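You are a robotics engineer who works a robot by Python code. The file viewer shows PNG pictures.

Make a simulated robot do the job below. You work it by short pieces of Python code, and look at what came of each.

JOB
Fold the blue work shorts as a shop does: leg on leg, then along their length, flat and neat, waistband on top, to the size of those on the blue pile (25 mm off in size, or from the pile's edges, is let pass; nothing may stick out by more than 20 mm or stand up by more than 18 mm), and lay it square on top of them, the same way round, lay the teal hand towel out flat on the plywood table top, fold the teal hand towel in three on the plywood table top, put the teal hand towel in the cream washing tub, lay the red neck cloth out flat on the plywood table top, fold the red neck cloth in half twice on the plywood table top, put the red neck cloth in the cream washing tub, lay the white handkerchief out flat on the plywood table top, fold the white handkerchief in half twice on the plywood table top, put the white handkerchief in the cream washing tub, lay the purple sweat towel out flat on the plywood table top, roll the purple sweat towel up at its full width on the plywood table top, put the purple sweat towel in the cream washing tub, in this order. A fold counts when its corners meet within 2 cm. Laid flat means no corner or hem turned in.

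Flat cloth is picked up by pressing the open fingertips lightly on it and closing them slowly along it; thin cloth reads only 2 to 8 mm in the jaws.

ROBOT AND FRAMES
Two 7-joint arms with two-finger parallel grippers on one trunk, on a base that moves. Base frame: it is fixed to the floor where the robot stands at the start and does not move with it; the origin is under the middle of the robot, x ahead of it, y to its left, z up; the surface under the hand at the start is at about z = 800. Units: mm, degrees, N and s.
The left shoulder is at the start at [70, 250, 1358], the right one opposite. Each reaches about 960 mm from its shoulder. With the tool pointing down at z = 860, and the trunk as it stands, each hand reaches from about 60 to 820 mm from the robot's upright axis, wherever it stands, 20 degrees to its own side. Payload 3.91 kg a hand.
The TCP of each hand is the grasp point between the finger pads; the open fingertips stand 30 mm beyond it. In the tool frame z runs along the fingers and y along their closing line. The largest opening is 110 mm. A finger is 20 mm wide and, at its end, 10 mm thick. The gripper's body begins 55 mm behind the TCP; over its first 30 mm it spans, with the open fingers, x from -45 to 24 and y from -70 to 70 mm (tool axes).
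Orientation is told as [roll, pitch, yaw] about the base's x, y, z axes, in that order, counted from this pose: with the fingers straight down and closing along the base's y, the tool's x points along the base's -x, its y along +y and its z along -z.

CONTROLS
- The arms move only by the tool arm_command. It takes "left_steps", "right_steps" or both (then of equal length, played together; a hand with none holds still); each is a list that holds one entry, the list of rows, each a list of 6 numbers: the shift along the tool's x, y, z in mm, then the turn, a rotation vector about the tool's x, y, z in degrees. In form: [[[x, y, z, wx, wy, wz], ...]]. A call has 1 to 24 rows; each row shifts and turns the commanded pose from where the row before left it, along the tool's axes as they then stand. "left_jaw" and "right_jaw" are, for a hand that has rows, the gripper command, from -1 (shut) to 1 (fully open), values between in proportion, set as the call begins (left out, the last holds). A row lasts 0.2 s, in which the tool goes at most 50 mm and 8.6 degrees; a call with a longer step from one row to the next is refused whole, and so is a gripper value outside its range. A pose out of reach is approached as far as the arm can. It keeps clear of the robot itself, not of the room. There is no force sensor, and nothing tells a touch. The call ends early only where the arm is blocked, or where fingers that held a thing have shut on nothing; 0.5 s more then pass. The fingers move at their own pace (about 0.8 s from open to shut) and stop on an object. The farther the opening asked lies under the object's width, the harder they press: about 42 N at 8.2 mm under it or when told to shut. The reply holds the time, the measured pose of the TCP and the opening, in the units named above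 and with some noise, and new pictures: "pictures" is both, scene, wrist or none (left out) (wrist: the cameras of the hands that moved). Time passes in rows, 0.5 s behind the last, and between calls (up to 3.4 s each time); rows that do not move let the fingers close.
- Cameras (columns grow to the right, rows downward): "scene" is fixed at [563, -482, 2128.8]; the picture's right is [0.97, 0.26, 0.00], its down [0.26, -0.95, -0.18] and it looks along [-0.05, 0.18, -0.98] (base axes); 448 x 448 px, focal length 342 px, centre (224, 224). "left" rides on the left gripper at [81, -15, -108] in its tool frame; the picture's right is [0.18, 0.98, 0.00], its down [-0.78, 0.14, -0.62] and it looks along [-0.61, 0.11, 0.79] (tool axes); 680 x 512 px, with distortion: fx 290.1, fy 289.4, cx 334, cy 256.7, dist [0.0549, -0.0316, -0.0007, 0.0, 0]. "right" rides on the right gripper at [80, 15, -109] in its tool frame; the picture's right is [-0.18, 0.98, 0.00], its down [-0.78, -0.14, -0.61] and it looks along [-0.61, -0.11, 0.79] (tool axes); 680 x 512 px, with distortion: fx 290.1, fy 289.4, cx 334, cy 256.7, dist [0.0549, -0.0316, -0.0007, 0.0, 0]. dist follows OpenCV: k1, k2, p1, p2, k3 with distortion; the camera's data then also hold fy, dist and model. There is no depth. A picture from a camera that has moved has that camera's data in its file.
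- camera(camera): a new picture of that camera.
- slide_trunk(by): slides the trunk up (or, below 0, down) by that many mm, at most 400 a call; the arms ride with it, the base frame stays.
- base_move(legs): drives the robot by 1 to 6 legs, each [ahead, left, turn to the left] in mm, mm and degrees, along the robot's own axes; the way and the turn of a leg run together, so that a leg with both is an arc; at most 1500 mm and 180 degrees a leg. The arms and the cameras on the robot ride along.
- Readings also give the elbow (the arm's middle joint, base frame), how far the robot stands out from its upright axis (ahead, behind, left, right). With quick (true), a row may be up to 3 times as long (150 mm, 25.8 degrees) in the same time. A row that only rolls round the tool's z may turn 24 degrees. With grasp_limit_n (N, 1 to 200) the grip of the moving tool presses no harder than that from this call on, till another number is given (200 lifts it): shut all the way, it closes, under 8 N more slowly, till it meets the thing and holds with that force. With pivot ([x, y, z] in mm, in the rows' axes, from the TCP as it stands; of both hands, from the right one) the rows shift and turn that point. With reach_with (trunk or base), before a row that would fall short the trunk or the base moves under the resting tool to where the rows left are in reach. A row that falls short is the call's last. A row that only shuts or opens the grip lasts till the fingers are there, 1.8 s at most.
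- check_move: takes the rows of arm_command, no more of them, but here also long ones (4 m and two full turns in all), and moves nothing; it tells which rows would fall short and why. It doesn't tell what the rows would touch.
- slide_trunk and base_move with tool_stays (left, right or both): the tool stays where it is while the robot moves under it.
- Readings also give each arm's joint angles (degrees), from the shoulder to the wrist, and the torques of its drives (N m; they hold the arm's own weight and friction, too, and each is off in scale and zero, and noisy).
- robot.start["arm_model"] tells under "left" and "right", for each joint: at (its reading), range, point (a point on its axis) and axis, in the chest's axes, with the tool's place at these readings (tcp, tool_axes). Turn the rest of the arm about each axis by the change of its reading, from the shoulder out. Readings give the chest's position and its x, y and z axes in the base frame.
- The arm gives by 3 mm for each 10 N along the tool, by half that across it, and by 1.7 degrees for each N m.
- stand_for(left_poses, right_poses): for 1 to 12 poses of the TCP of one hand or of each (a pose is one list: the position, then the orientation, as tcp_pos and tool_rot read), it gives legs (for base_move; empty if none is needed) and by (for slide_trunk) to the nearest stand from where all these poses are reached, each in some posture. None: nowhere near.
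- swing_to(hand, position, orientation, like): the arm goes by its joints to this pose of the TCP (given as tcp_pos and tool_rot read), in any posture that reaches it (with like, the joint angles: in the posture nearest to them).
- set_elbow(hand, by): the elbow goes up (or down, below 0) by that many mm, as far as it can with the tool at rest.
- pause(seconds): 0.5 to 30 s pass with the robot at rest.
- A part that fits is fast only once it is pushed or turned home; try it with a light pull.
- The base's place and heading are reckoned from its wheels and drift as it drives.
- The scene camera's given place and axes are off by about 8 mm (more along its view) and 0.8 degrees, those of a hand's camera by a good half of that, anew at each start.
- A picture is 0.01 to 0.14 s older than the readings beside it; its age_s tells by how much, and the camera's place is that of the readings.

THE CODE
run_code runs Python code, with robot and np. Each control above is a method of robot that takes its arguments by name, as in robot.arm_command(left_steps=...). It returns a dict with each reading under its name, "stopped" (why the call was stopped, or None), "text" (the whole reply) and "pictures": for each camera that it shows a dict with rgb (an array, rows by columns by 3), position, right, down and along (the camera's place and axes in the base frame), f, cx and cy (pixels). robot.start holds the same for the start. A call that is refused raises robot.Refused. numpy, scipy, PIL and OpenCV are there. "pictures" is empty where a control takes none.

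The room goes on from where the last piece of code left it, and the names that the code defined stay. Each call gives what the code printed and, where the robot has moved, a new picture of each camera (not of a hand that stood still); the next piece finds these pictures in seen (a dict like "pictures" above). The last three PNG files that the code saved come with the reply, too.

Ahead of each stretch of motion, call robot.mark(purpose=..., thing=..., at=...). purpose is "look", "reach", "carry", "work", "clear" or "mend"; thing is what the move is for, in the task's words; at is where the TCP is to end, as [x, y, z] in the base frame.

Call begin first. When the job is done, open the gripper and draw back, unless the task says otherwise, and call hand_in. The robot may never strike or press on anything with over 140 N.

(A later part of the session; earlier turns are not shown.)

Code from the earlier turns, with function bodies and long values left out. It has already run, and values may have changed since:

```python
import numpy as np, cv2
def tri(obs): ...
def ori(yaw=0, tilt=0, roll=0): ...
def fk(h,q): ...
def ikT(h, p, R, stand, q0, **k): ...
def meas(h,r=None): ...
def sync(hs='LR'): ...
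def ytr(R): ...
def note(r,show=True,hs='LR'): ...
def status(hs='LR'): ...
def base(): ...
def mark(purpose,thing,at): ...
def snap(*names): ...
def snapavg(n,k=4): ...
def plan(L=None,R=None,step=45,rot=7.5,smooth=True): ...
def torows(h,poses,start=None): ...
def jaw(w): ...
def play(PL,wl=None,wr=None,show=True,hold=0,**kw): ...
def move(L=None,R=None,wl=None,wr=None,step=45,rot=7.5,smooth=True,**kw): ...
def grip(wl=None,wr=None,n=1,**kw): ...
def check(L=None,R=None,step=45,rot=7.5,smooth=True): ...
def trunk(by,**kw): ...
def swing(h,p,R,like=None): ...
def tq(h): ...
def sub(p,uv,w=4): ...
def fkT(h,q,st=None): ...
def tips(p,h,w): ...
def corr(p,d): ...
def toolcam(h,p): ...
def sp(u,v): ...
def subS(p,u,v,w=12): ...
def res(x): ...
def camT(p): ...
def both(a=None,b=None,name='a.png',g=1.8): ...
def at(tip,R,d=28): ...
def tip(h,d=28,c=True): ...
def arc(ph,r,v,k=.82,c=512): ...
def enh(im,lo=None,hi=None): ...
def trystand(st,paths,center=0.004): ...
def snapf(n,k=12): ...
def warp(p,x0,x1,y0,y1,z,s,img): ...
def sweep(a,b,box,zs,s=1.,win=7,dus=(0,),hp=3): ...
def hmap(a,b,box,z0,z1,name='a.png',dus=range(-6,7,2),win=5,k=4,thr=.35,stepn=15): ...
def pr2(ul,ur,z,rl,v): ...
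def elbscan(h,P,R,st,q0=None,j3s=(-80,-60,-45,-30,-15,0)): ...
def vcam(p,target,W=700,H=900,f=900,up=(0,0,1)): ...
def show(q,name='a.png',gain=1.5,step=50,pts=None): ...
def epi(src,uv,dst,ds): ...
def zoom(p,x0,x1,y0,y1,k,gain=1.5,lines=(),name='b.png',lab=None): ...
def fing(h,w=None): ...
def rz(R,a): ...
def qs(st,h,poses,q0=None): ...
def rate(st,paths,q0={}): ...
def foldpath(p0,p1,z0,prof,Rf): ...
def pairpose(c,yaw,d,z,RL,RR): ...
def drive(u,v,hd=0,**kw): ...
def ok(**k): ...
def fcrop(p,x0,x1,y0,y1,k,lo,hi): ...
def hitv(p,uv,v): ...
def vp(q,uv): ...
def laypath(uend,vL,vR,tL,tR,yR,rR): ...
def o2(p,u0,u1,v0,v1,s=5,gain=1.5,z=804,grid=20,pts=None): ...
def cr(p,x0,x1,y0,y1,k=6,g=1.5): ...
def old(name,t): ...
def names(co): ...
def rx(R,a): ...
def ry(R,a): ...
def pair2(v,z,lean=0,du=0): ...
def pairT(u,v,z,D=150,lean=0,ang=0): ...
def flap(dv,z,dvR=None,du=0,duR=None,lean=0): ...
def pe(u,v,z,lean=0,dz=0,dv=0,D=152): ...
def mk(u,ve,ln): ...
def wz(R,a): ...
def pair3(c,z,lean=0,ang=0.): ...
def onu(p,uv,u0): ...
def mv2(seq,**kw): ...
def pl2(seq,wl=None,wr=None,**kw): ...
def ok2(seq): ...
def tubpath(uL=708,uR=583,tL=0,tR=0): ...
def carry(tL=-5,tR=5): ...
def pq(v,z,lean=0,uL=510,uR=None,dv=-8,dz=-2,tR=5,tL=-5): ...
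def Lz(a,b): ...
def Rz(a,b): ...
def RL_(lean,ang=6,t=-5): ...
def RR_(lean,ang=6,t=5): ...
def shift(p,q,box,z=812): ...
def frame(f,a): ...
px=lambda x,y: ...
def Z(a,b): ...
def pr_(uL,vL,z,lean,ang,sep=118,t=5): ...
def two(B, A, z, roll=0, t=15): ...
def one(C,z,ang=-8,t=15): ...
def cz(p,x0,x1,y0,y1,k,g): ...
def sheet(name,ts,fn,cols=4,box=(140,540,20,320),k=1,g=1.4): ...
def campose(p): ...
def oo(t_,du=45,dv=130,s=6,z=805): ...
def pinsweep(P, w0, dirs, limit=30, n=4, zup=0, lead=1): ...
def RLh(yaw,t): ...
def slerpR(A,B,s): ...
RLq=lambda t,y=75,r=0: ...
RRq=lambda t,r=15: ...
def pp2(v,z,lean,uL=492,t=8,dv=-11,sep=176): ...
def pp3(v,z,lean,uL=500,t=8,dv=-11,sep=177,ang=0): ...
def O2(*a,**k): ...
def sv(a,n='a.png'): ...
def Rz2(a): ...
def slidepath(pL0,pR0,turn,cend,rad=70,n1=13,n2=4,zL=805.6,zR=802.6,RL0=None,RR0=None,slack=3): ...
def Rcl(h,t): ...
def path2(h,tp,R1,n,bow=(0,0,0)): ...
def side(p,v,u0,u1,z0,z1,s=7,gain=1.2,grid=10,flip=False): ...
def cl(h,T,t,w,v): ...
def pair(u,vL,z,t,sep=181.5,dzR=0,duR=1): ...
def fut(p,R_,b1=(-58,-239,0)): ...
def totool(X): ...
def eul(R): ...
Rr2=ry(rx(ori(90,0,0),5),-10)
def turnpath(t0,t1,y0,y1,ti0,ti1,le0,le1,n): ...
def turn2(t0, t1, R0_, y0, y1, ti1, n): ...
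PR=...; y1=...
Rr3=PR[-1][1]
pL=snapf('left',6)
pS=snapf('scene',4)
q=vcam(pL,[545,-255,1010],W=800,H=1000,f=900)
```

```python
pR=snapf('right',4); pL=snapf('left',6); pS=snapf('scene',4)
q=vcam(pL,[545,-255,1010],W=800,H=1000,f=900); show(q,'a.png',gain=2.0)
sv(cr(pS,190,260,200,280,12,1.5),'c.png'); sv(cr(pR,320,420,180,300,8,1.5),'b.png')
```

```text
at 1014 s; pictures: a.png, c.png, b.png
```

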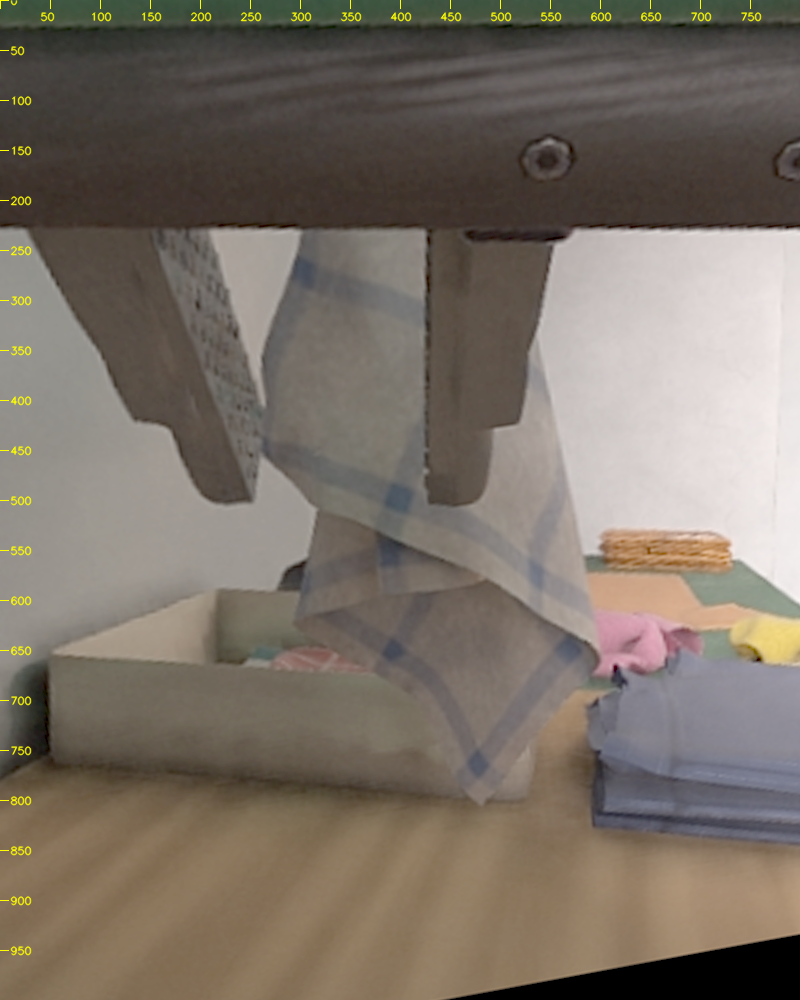

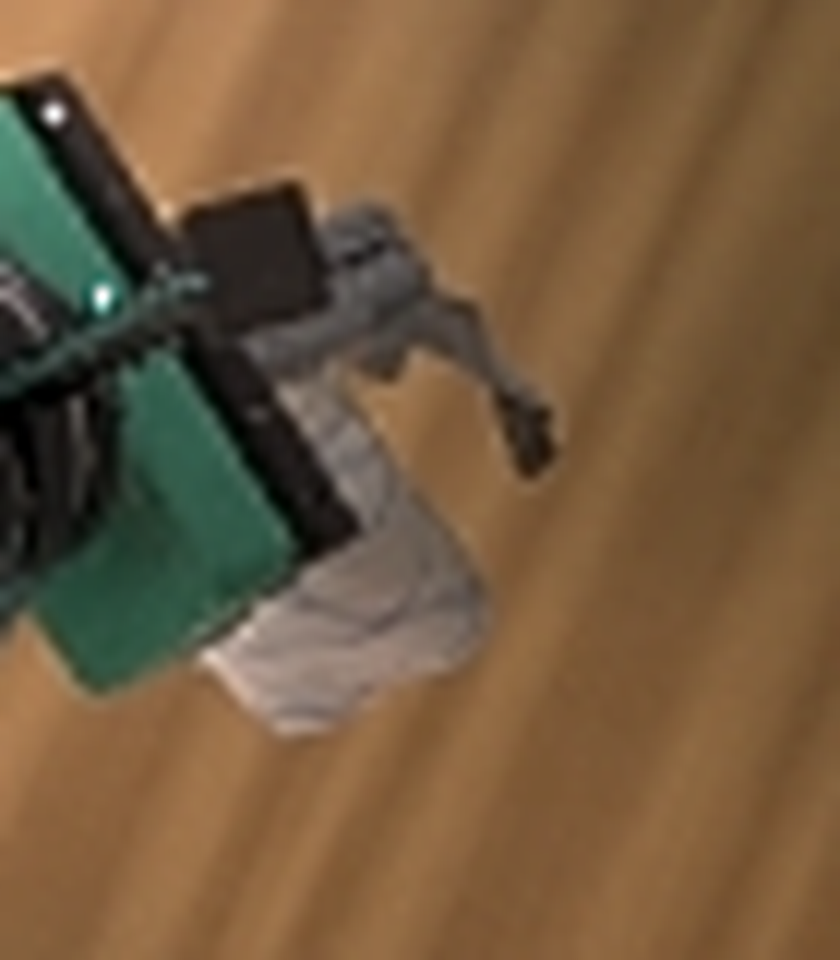

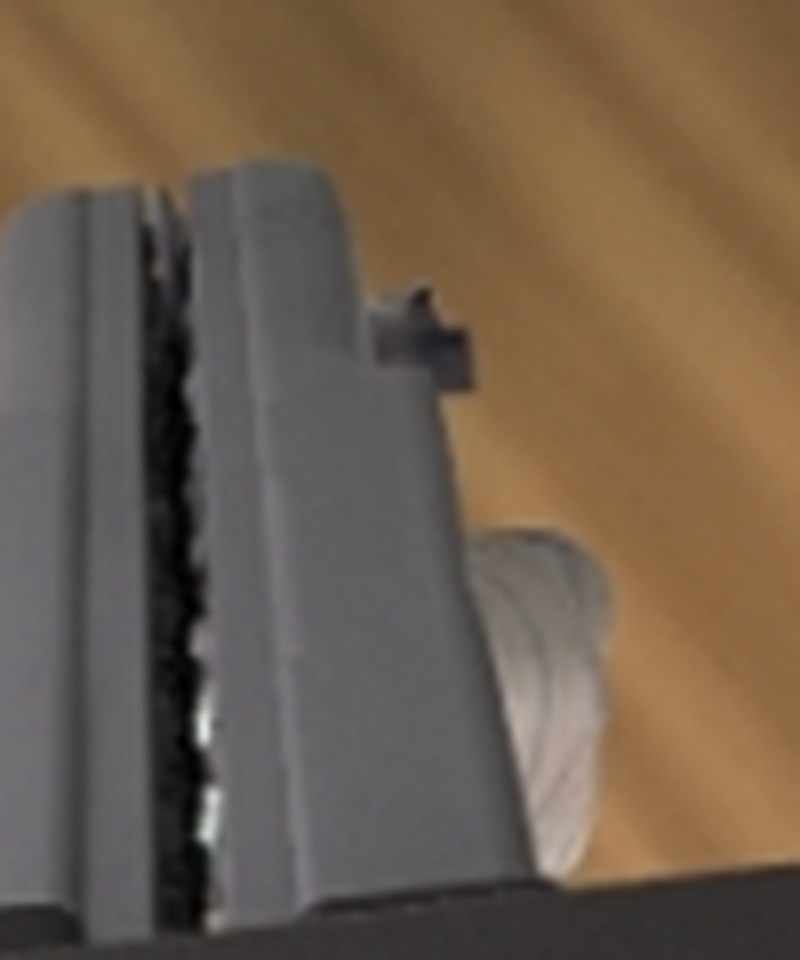

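```python
from scipy.spatial.transform import Rotation as Ro, Slerp
def leanR(az,a):
    # rotation that takes straight-down to a lean of a degrees toward azimuth az
    ax=np.array([np.sin(np.radians(az)),-np.cos(np.radians(az)),0.]); return Ro.from_rotvec(ax*np.radians(a)).as_matrix()
def turn3(t0,t1,L0,L1,y0,y1,n):
    out=[]; sl=Slerp([0,1],Ro.from_matrix([L0,L1]))
    for i in range(1,n+1):
        s=i/n; s=0.6*s+0.4*(3*s*s-2*s**3)
        out.append(at(np.array(t0)+(np.array(t1)-np.array(t0))*s,sl(s).as_matrix()@ori(y0+(y1-y0)*s,0,0)))
    return out
print(np.abs(leanR(55,42)@ori(235,0,0)-Rr3).max())
PR=turn3(tip('R'),[550,-260,1245],leanR(55,42),leanR(135,20),235,-25,40)
print(ok(R=PR))
```

```text
3.3306690738754696e-16
37 rows: every row is in reach
True
at 1014 s; pictures: scene
```

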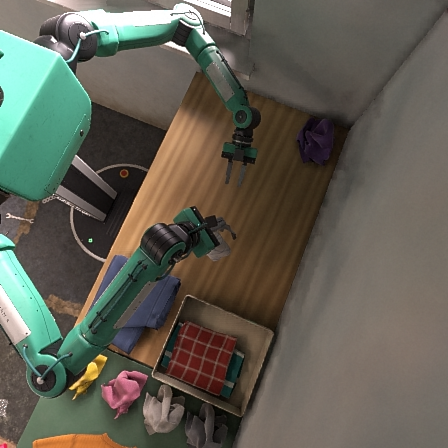

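```python
mark('work','white handkerchief',[550,-260,1245])
play({'R':PR}); Rr4=PR[-1][1]
note(robot.pause(seconds=2),False)
pR=snapf('right',4); pL=snapf('left',4); pS=snapf('scene',4)
q=vcam(pL,[545,-255,1010],W=800,H=1000,f=900); show(q,'a.png',gain=2.0)
q2=vcam(pR,[545,-255,1010],W=800,H=900,f=1200,up=(1,0,0)); show(q2,'b.png',gain=1.2)
sv(cr(pS,170,290,140,260,8,1.3),'c.png')
```

```text
R t 1022.9 [ 557.4 -268.4 1271. ] [-26.2 -18.8   6.7] err [ 0.6 -1.7 -0.3] 0.1 w 1.6 q [ 90  20 -76  79 106 -98  87] elb [ 390. -610. 1367.]
at 1025 s; pictures: scene, right, a.png, b.png, c.png
```

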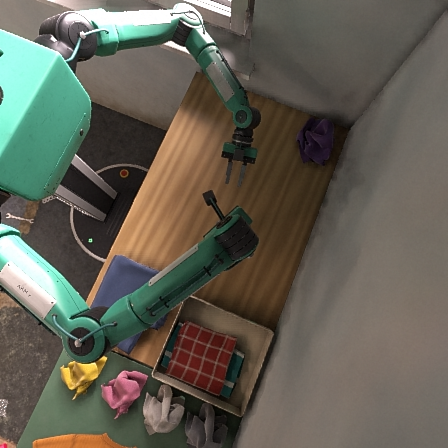

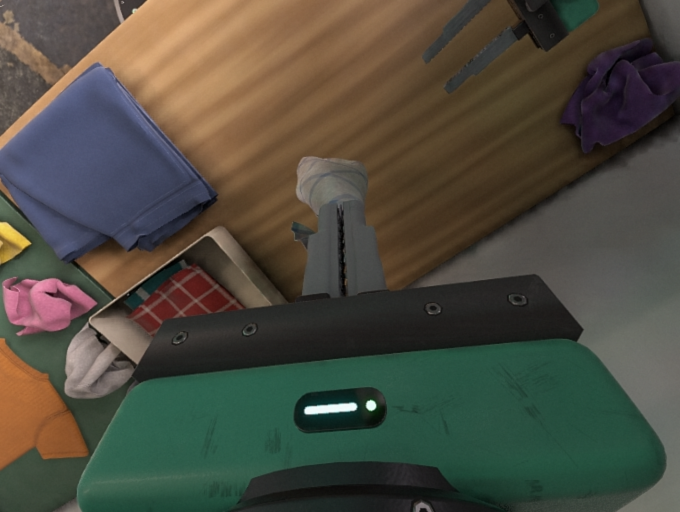

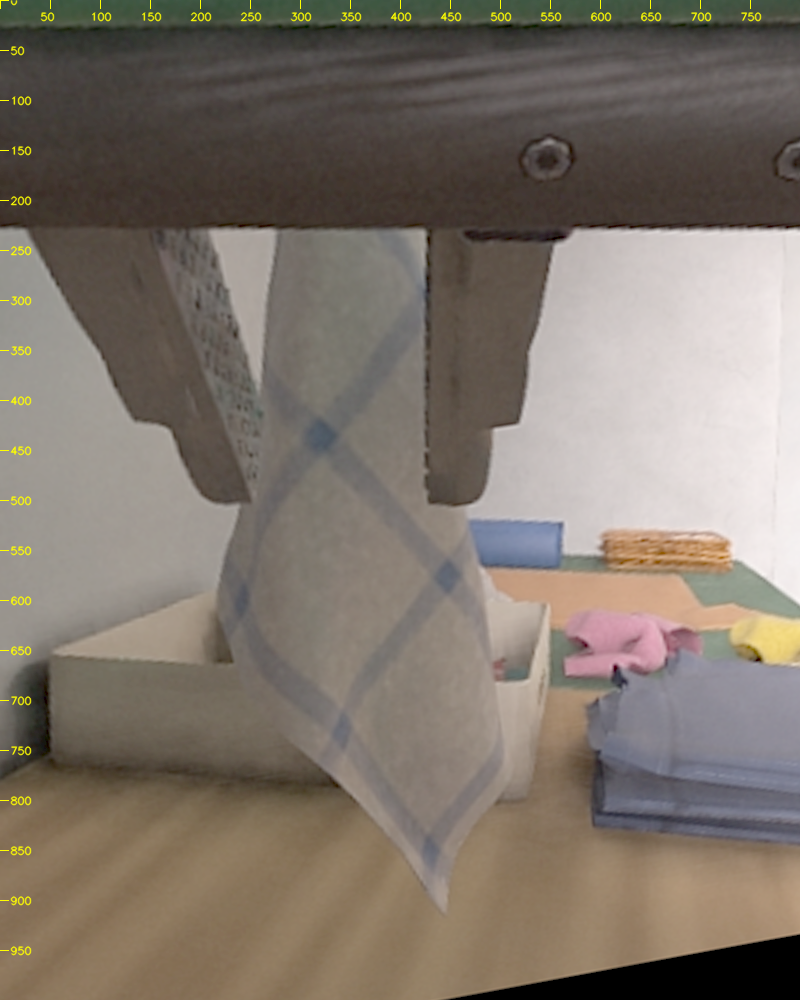

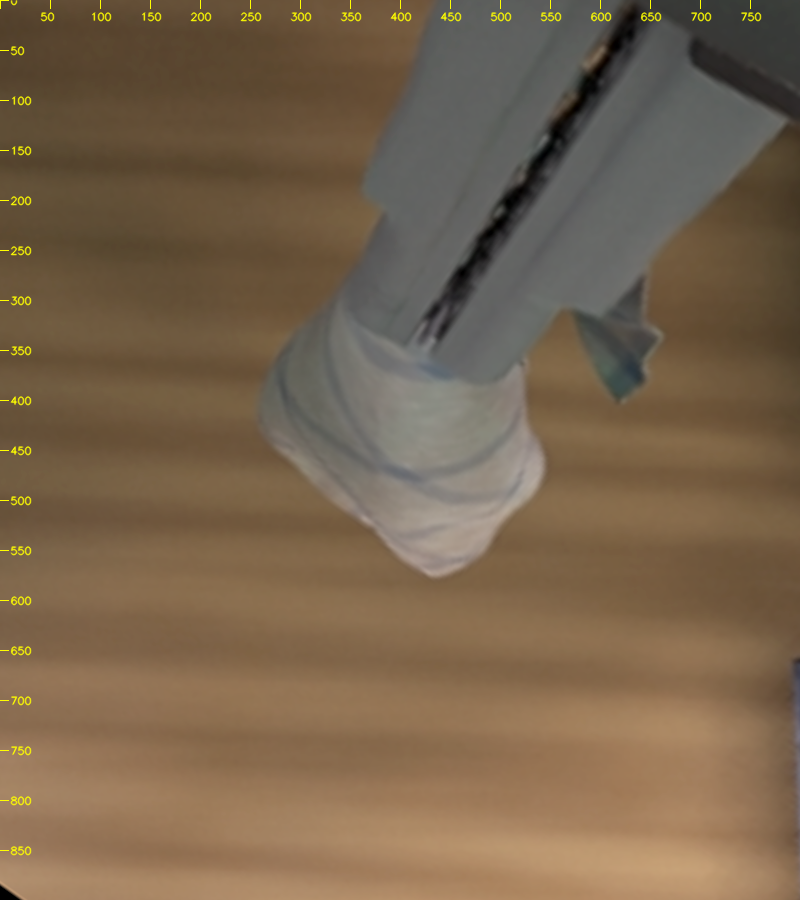

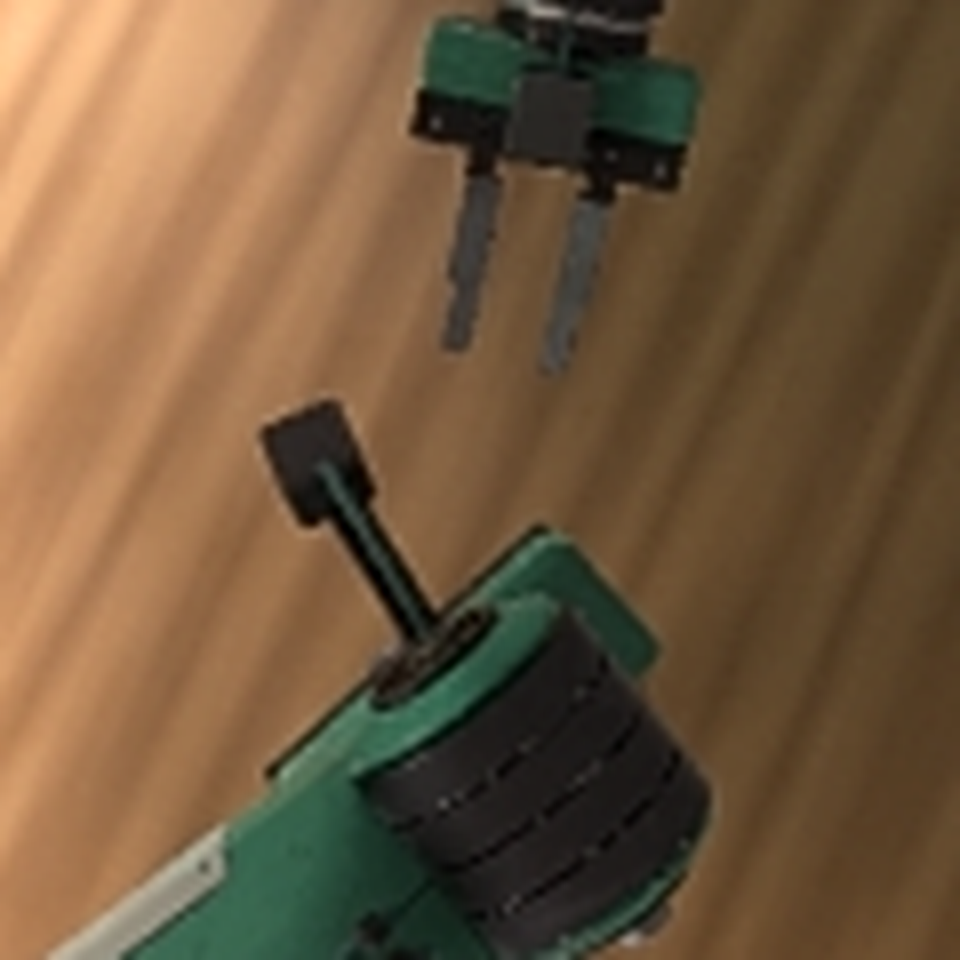

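```python
mark('reach','white handkerchief',[440,-190,1010])
PR=turn3(tip('R'),[550,-260,1245],leanR(135,20),leanR(105,20),-25,-80,12)
RLw2=ori(-50,65,0)
PL=path2('L',[440,-190,1010],RLw2,12)
if ok(L=PL,R=PR):
    play({'L':PL,'R':PR}); Rr4=PR[-1][1]
    note(robot.pause(seconds=2),False)
pR=snapf('right',4); pL=snapf('left',4); pS=snapf('scene',4)
q=vcam(pL,[530,-270,1000],W=900,H=1000,f=800); show(q,'a.png',gain=2.0)
q2=vcam(pR,[545,-255,1010],W=800,H=900,f=1200,up=(1,0,0)); show(q2,'b.png',gain=1.2)
```

```text
8 rows: every row is in reach
L t 1028.6 [ 423.3 -171.5 1021.9] [-50.2  65.   -0. ] err [-0.4 -1.   0.1] 0.2 w 30.1 q [ 10  39 -42 124  29 -36   7] elb [  86.  251. 1051.]
R t 1028.6 [ 552.4 -270.9 1270.5] [-79.4 -20.1  -1.7] err [-0.1 -1.7 -0.8] 0.4 w 1.6 q [ 92  25 -80  87 105 -86 143] elb [ 376. -645. 1378.]
at 1031 s; pictures: scene, right, left, a.png, b.png
```

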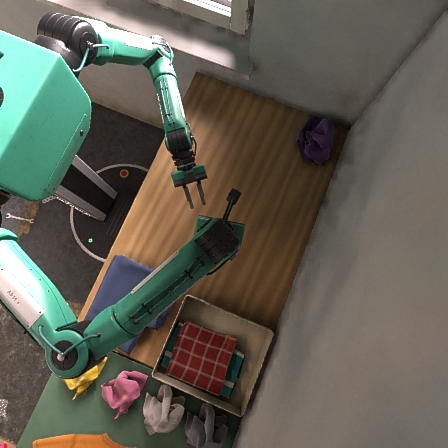

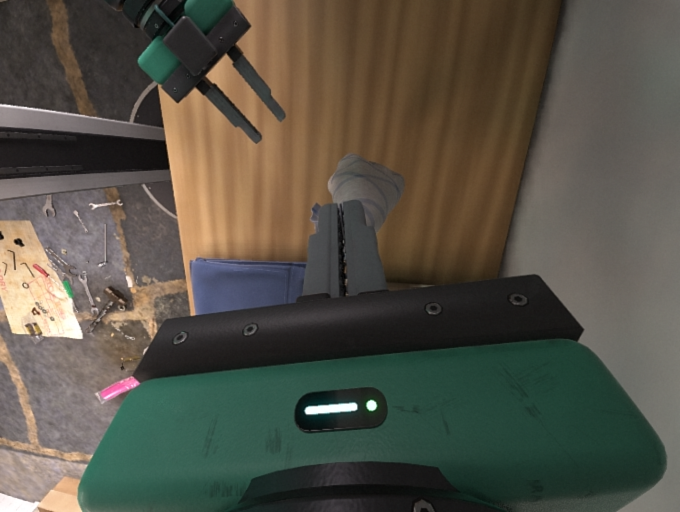

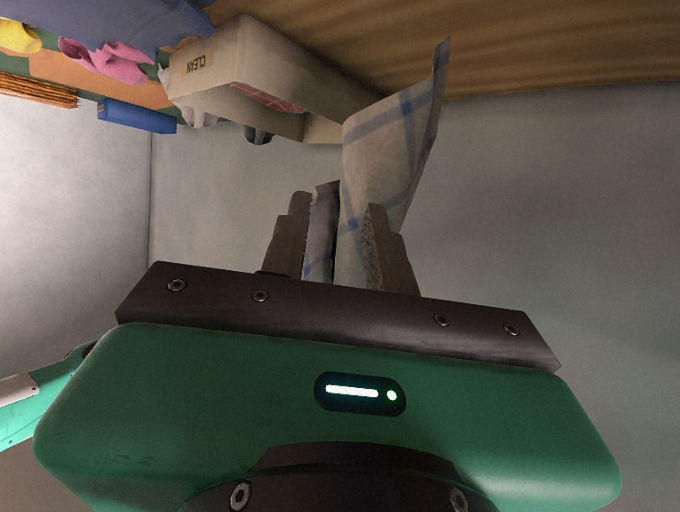

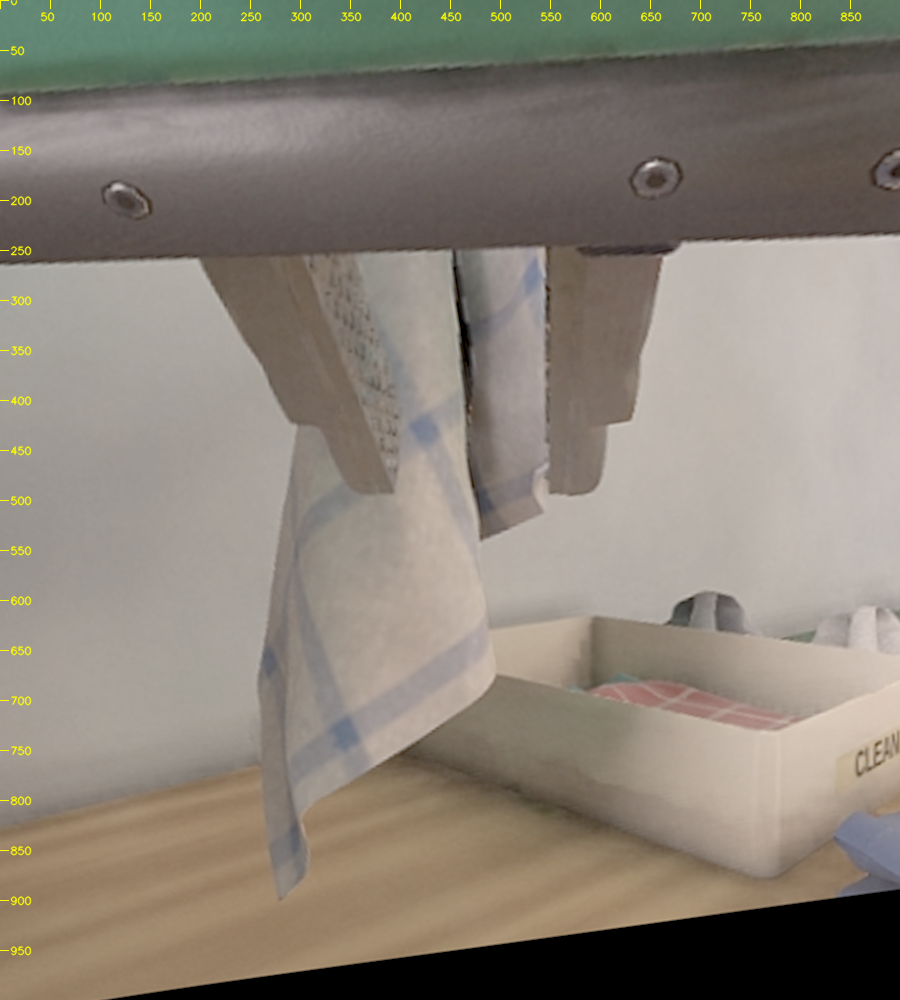

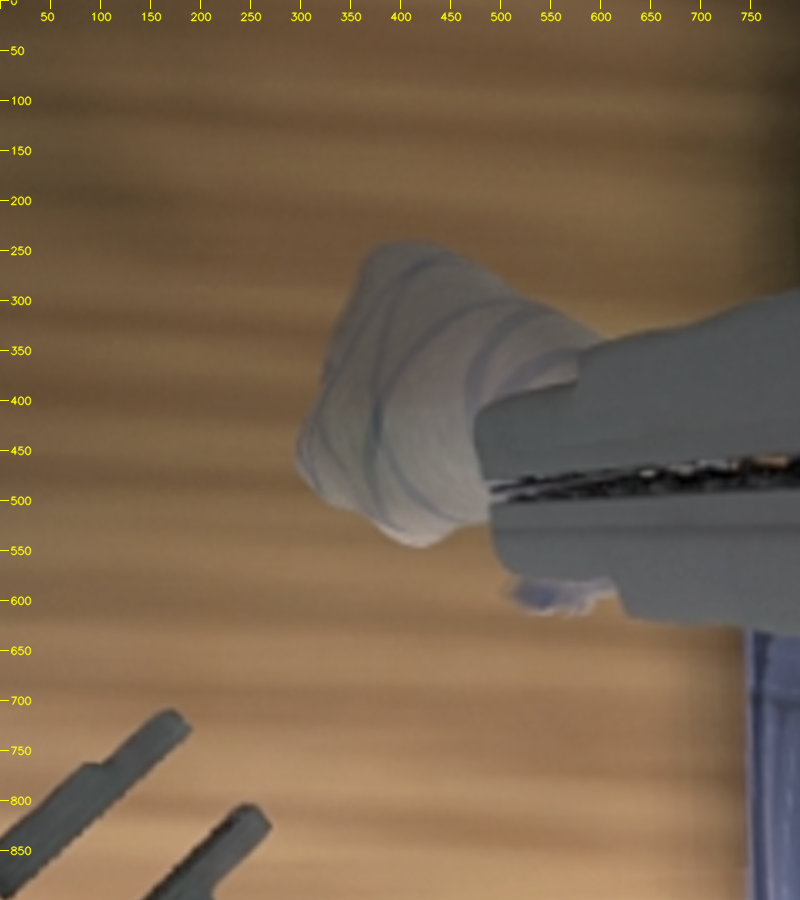

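```python
pR=snapf('right',8); pL=snapf('left',8)
q=vcam(pL,[510,-290,1020],W=900,H=1000,f=2400); show(q,'a.png',gain=2.2)
q2=vcam(pR,[520,-280,1010],W=800,H=800,f=4000,up=(1,0,0)); show(q2,'b.png',gain=1.5)
```

```text
at 1031 s; pictures: a.png, b.png
```

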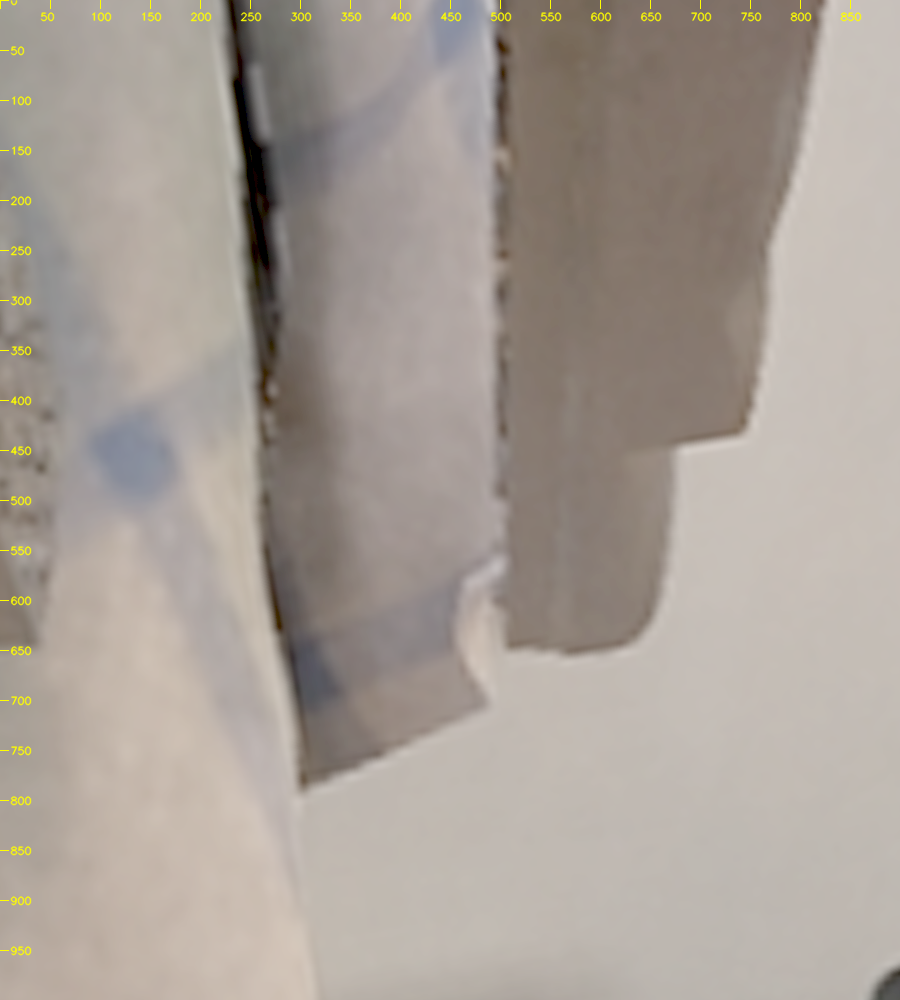

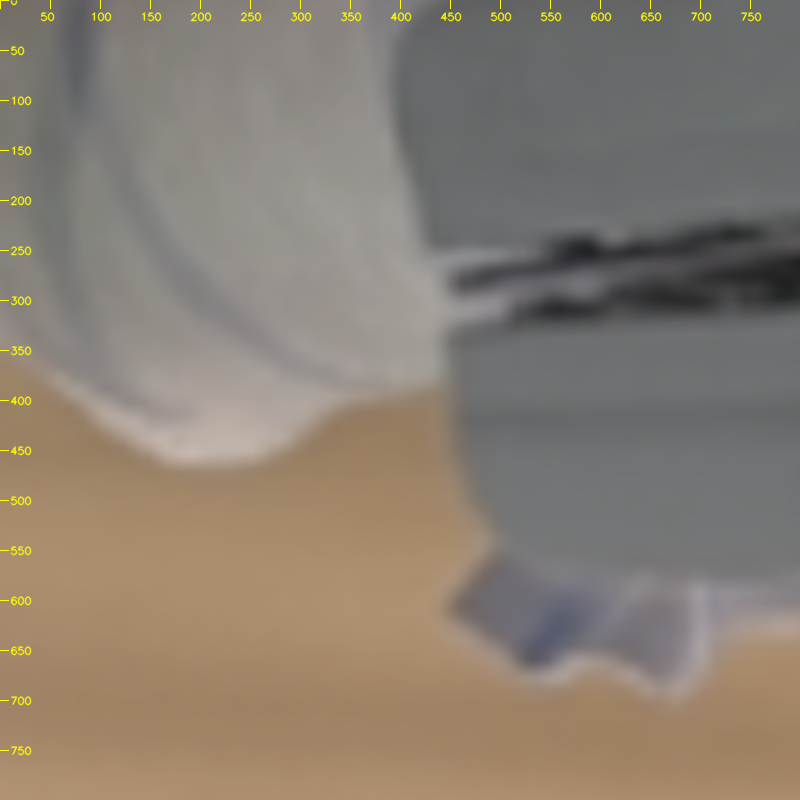

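```python
for a in [(490,705),(460,620),(500,565),(300,790),(315,670)]:
    for b in [(445,605),(555,640),(495,550),(670,700)]:
        print(a,b,tri([(q,a),(q2,b)]))
print(pL['position'])
# check of the two frames: the left fingertips in the right camera
P,Rl=meas('L')
q3=vcam(pR,[440,-190,1010],W=600,H=600,f=2000,up=(1,0,0))
show(q3,'b.png',gain=1.5,pts=[P+Rl@np.array([x,y,30]) for x in(-10,10) for y in (-15,15)])
```

```text
(490, 705) (445, 605) (array([ 498.3, -285.5,  996.1]), [1.4, 1.4])
(490, 705) (555, 640) (array([ 498.5, -293.6,  997.2]), [6.5, 6.5])
(490, 705) (495, 550) (array([ 503.6, -291.1,  995.9]), [1.0, 1.0])
(490, 705) (670, 700) (array([ 497.1, -301.2,  998.9]), [12.8, 12.8])
(460, 620) (445, 605) (array([ 500.3, -283.7, 1005.8]), [2.1, 2.1])
(460, 620) (555, 640) (array([ 500.5, -291.5, 1007.2]), [7.1, 7.1])
(460, 620) (495, 550) (array([ 505.5, -289.1, 1006. ]), [1.7, 1.7])
(460, 620) (670, 700) (array([ 499.2, -298.9, 1009.1]), [13.2, 13.2])
(500, 565) (445, 605) (array([ 498.9, -284.8, 1011.5]), [0.7, 0.7])
(500, 565) (555, 640) (array([ 499.2, -292.6, 1012.9]), [4.1, 4.1])
(500, 565) (495, 550) (array([ 504. , -290.2, 1011.8]), [1.2, 1.2])
(500, 565) (670, 700) (array([ 497.9, -300.1, 1014.8]), [10.1, 10.1])
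(300, 790) (445, 605) (array([ 505.4, -278.2,  988.8]), [12.9, 12.9])
(300, 790) (555, 640) (array([ 505.6, -285.8,  990.1]), [18.3, 18.3])
(300, 790) (495, 550) (array([ 511. , -283.7,  988.5]), [12.8, 12.8])
(300, 790) (670, 700) (array([ 504. , -292.9,  992.2]), [24.8, 24.8])
(315, 670) (445, 605) (array([ 505.9, -278.1, 1001.9]), [10.8, 10.8])
(315, 670) (555, 640) (array([ 506.1, -285.5, 1003.4]), [16.0, 16.0])
(315, 670) (495, 550) (array([ 511.3, -283.4, 1001.9]), [10.6, 10.6])
(315, 670) (670, 700) (array([ 504.7, -292.5, 1005.5]), [22.2, 22.2])
[323.6 -75.1 997.2]
at 1031 s; pictures: b.png
```

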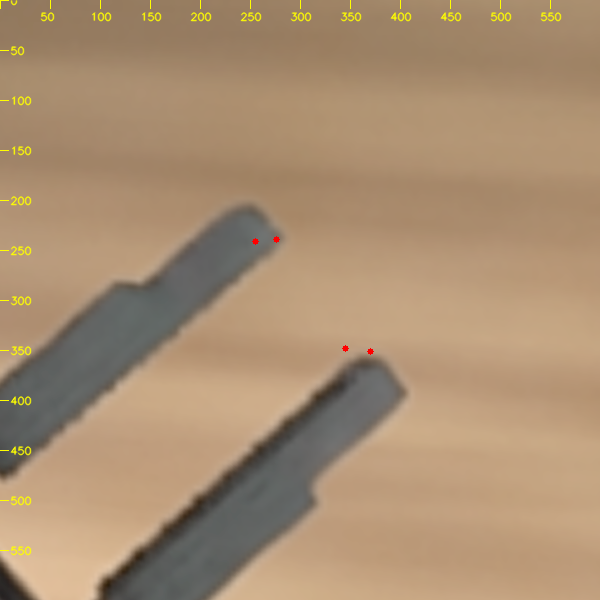

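```python
Bc=np.array([499,-286,997.])
RLb=ori(-48,65,0); zl=RLb[:,2]; xl=RLb[:,0]; yl=RLb[:,1]
tg=Bc+zl*22-xl*8-yl*4
mark('reach','white handkerchief',tg)
PL=path2('L',tg-zl*38,RLb,6)
if ok(L=PL): play({'L':PL})
pR=snapf('right',4); pL=snapf('left',4)
q=vcam(pL,[499,-286,1005],W=900,H=1000,f=1400); show(q,'a.png',gain=2.2,pts=[Bc])
q2=vcam(pR,[500,-280,1000],W=800,H=800,f=3000,up=(1,0,0)); show(q2,'b.png',gain=1.5,pts=[Bc])
```

```text
3 rows: every row is in reach
L t 1033.1 [ 471.1 -263.3 1022.8] [-48.   65.1   0.1] err [-0.5 -1.7 -0. ] 0.1 w 30.1 q [ 16  22 -46 115  21 -43   8] elb [ 134.  148. 1006.]
at 1033 s; pictures: scene, left, a.png, b.png
```

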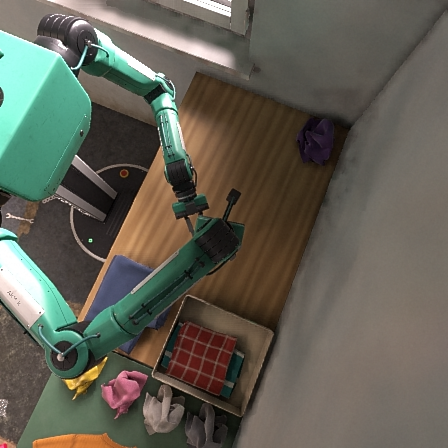

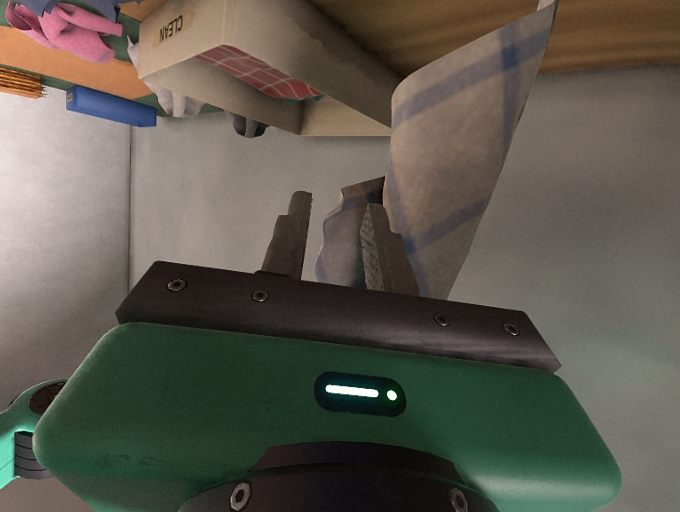

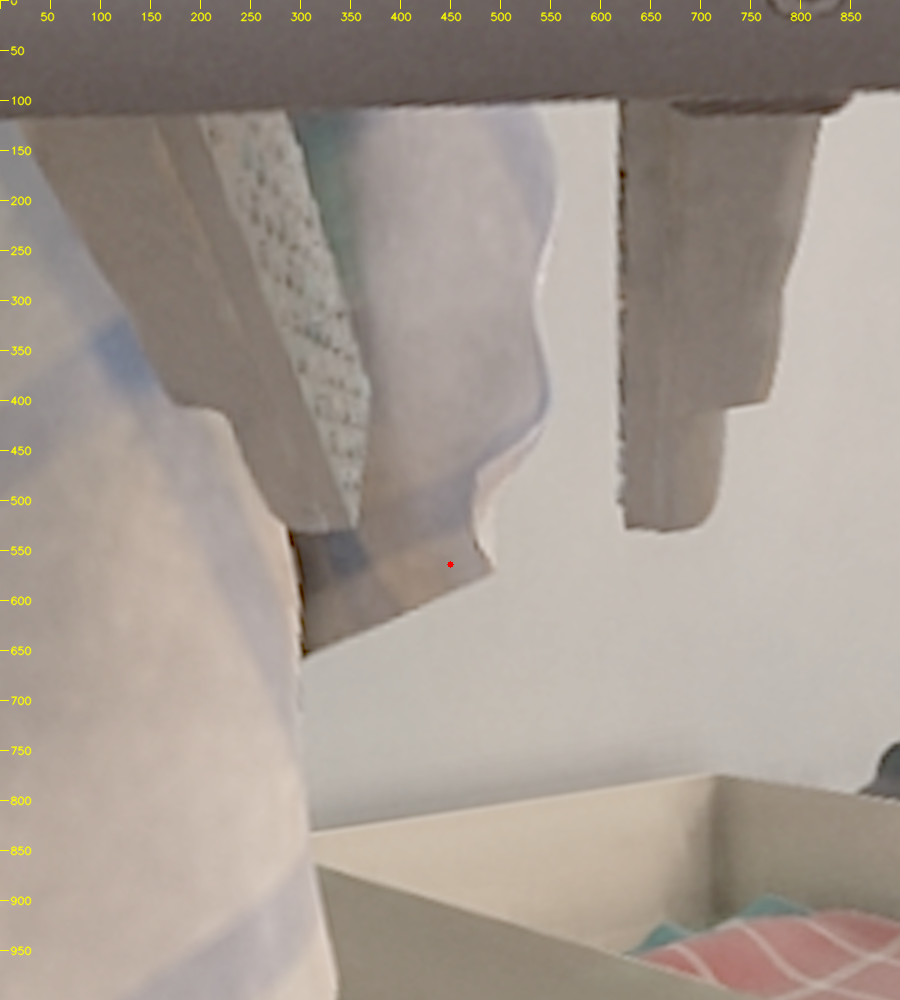

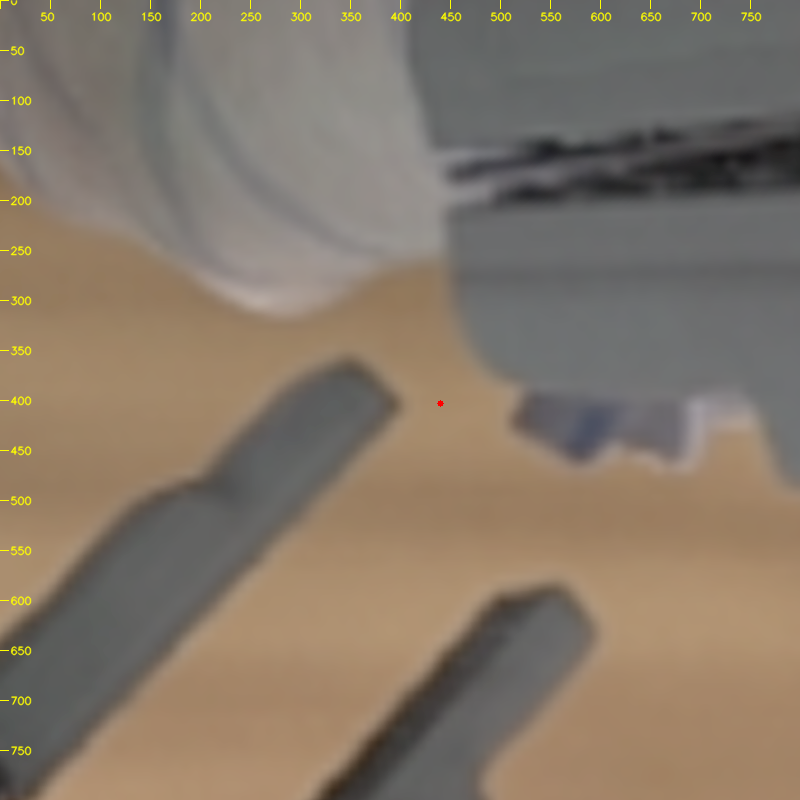

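```python
B2=tri([(q,(495,570)),(q2,(512,420))]); print(B2)
P,Rl=meas('L'); print(Rl.T@(B2[0]-P))
for a,b in [((545,405),(680,465)),((475,500),(585,460))]:
    r=tri([(q,a),(q2,b)]); print(r,Rl.T@(r[0]-P))
```

```text
(array([ 497.7, -294.8,  996.6]), [1.8, 1.8])
[ 6.4 -1.4 48.4]
(array([ 498.2, -310.4, 1020.3]), [6.2, 6.2]) [-20.1 -11.4  49.3]
(array([ 497.6, -298.8, 1007.1]), [7.6, 7.6]) [-4.4 -4.1 46.7]
at 1033 s; pictures: none, as the robot has not moved
```

```python
t0=P+Rl[:,2]*28
tg=t0+zl*42-yl*4+xl*0
mark('reach','white handkerchief',tg)
PL=path2('L',tg,RLb,4)
if ok(L=PL): play({'L':PL})
pR=snapf('right',2); pL=snapf('left',2)
q=vcam(pL,[499,-295,1005],W=900,H=1000,f=1200); show(q,'a.png',gain=2.2)
q2=vcam(pR,[500,-290,1000],W=800,H=800,f=3000,up=(1,0,0)); show(q2,'b.png',gain=1.5)
```

```text
1 rows: every row is in reach
L t 1034.9 [ 493.3 -295.9 1005.6] [-48.   65.1   0.1] err [-0.3 -1.7  0.5] 0.1 w 30.1 q [ 18  18 -47 108  20 -41   7] elb [ 150.  115. 1000.]
at 1035 s; pictures: scene, left, a.png, b.png
```

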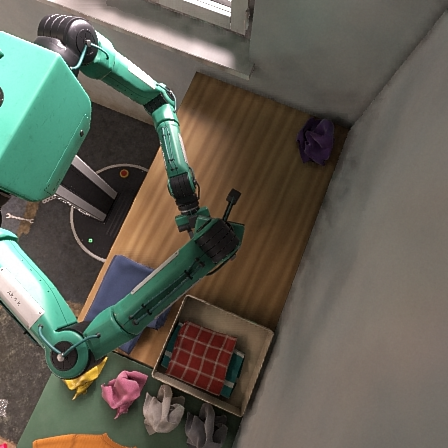

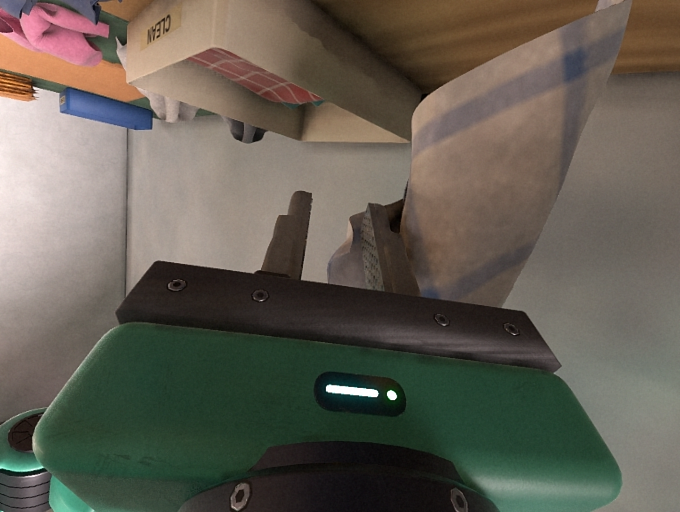

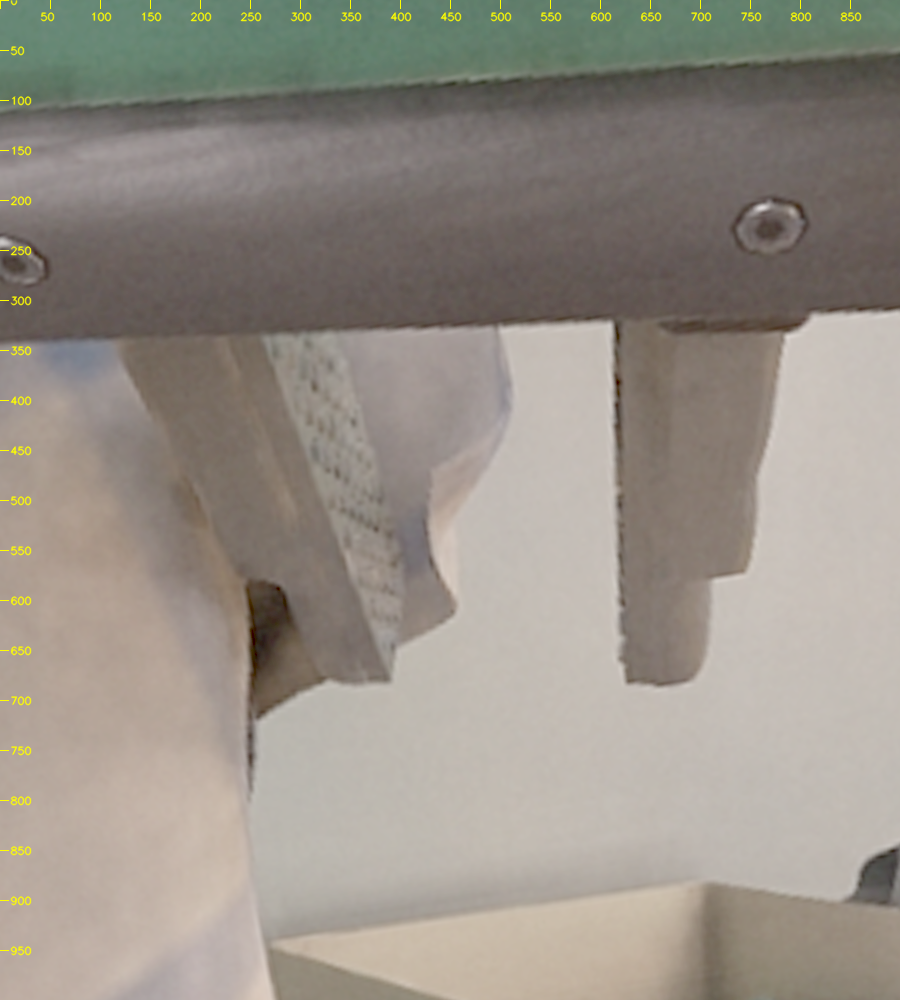

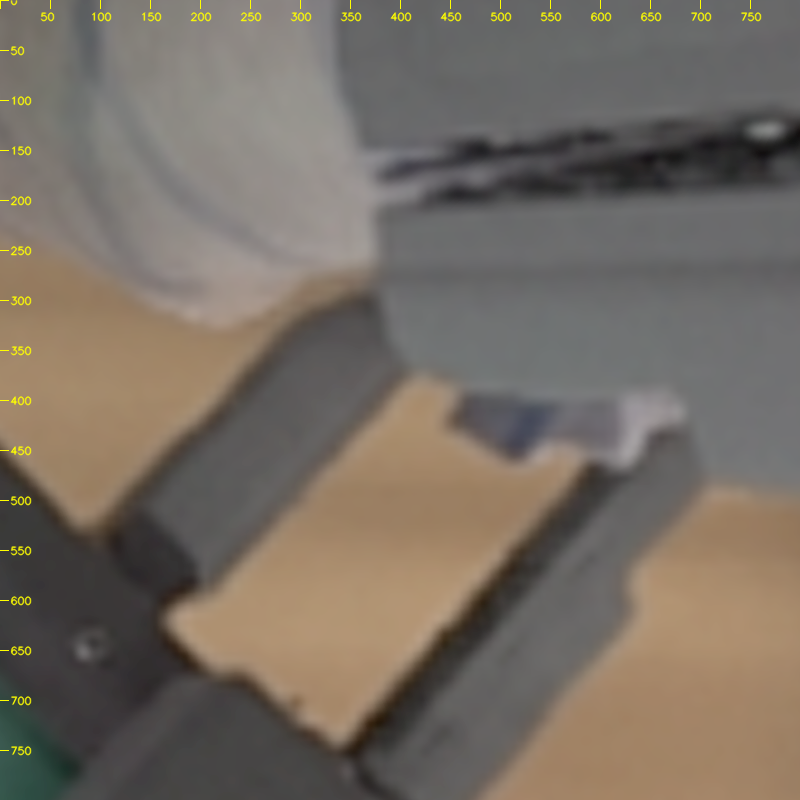

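```python
P,Rl=meas('L'); r=tri([(q,(456,607)),(q2,(447,420))]); tl=Rl.T@(r[0]-P); print(r,tl)
if -2<tl[0]<13 and 0<tl[2]<16:
    t0=tip('L')
    play({'L':[at(t0+yl*2,RLb),at(t0+yl*3,RLb),at(t0+yl*3,RLb),at(t0+yl*3,RLb)]},0,None,grasp_limit_n=40)
    pR=snapf('right',2); pL=snapf('left',2)
    q=vcam(pL,[499,-295,1005],W=900,H=1000,f=1200); show(q,'a.png',gain=2.2)
    q2=vcam(pR,[500,-290,1000],W=800,H=800,f=3000,up=(1,0,0)); show(q2,'b.png',gain=1.5)
```

```text
(array([ 497.1, -296.5,  992.5]), [1.7, 1.7]) [10.7  2.4  8.2]
L t 1035.8 [ 496.4 -293.  1004.8] [-48.1  65.1   0. ] err [ 0.6 -0.8 -0.3] 0.2 w 1.6 q [ 19  18 -47 108  20 -41   7] elb [ 152.  117. 1002.]
at 1036 s; pictures: scene, left, a.png, b.png
```

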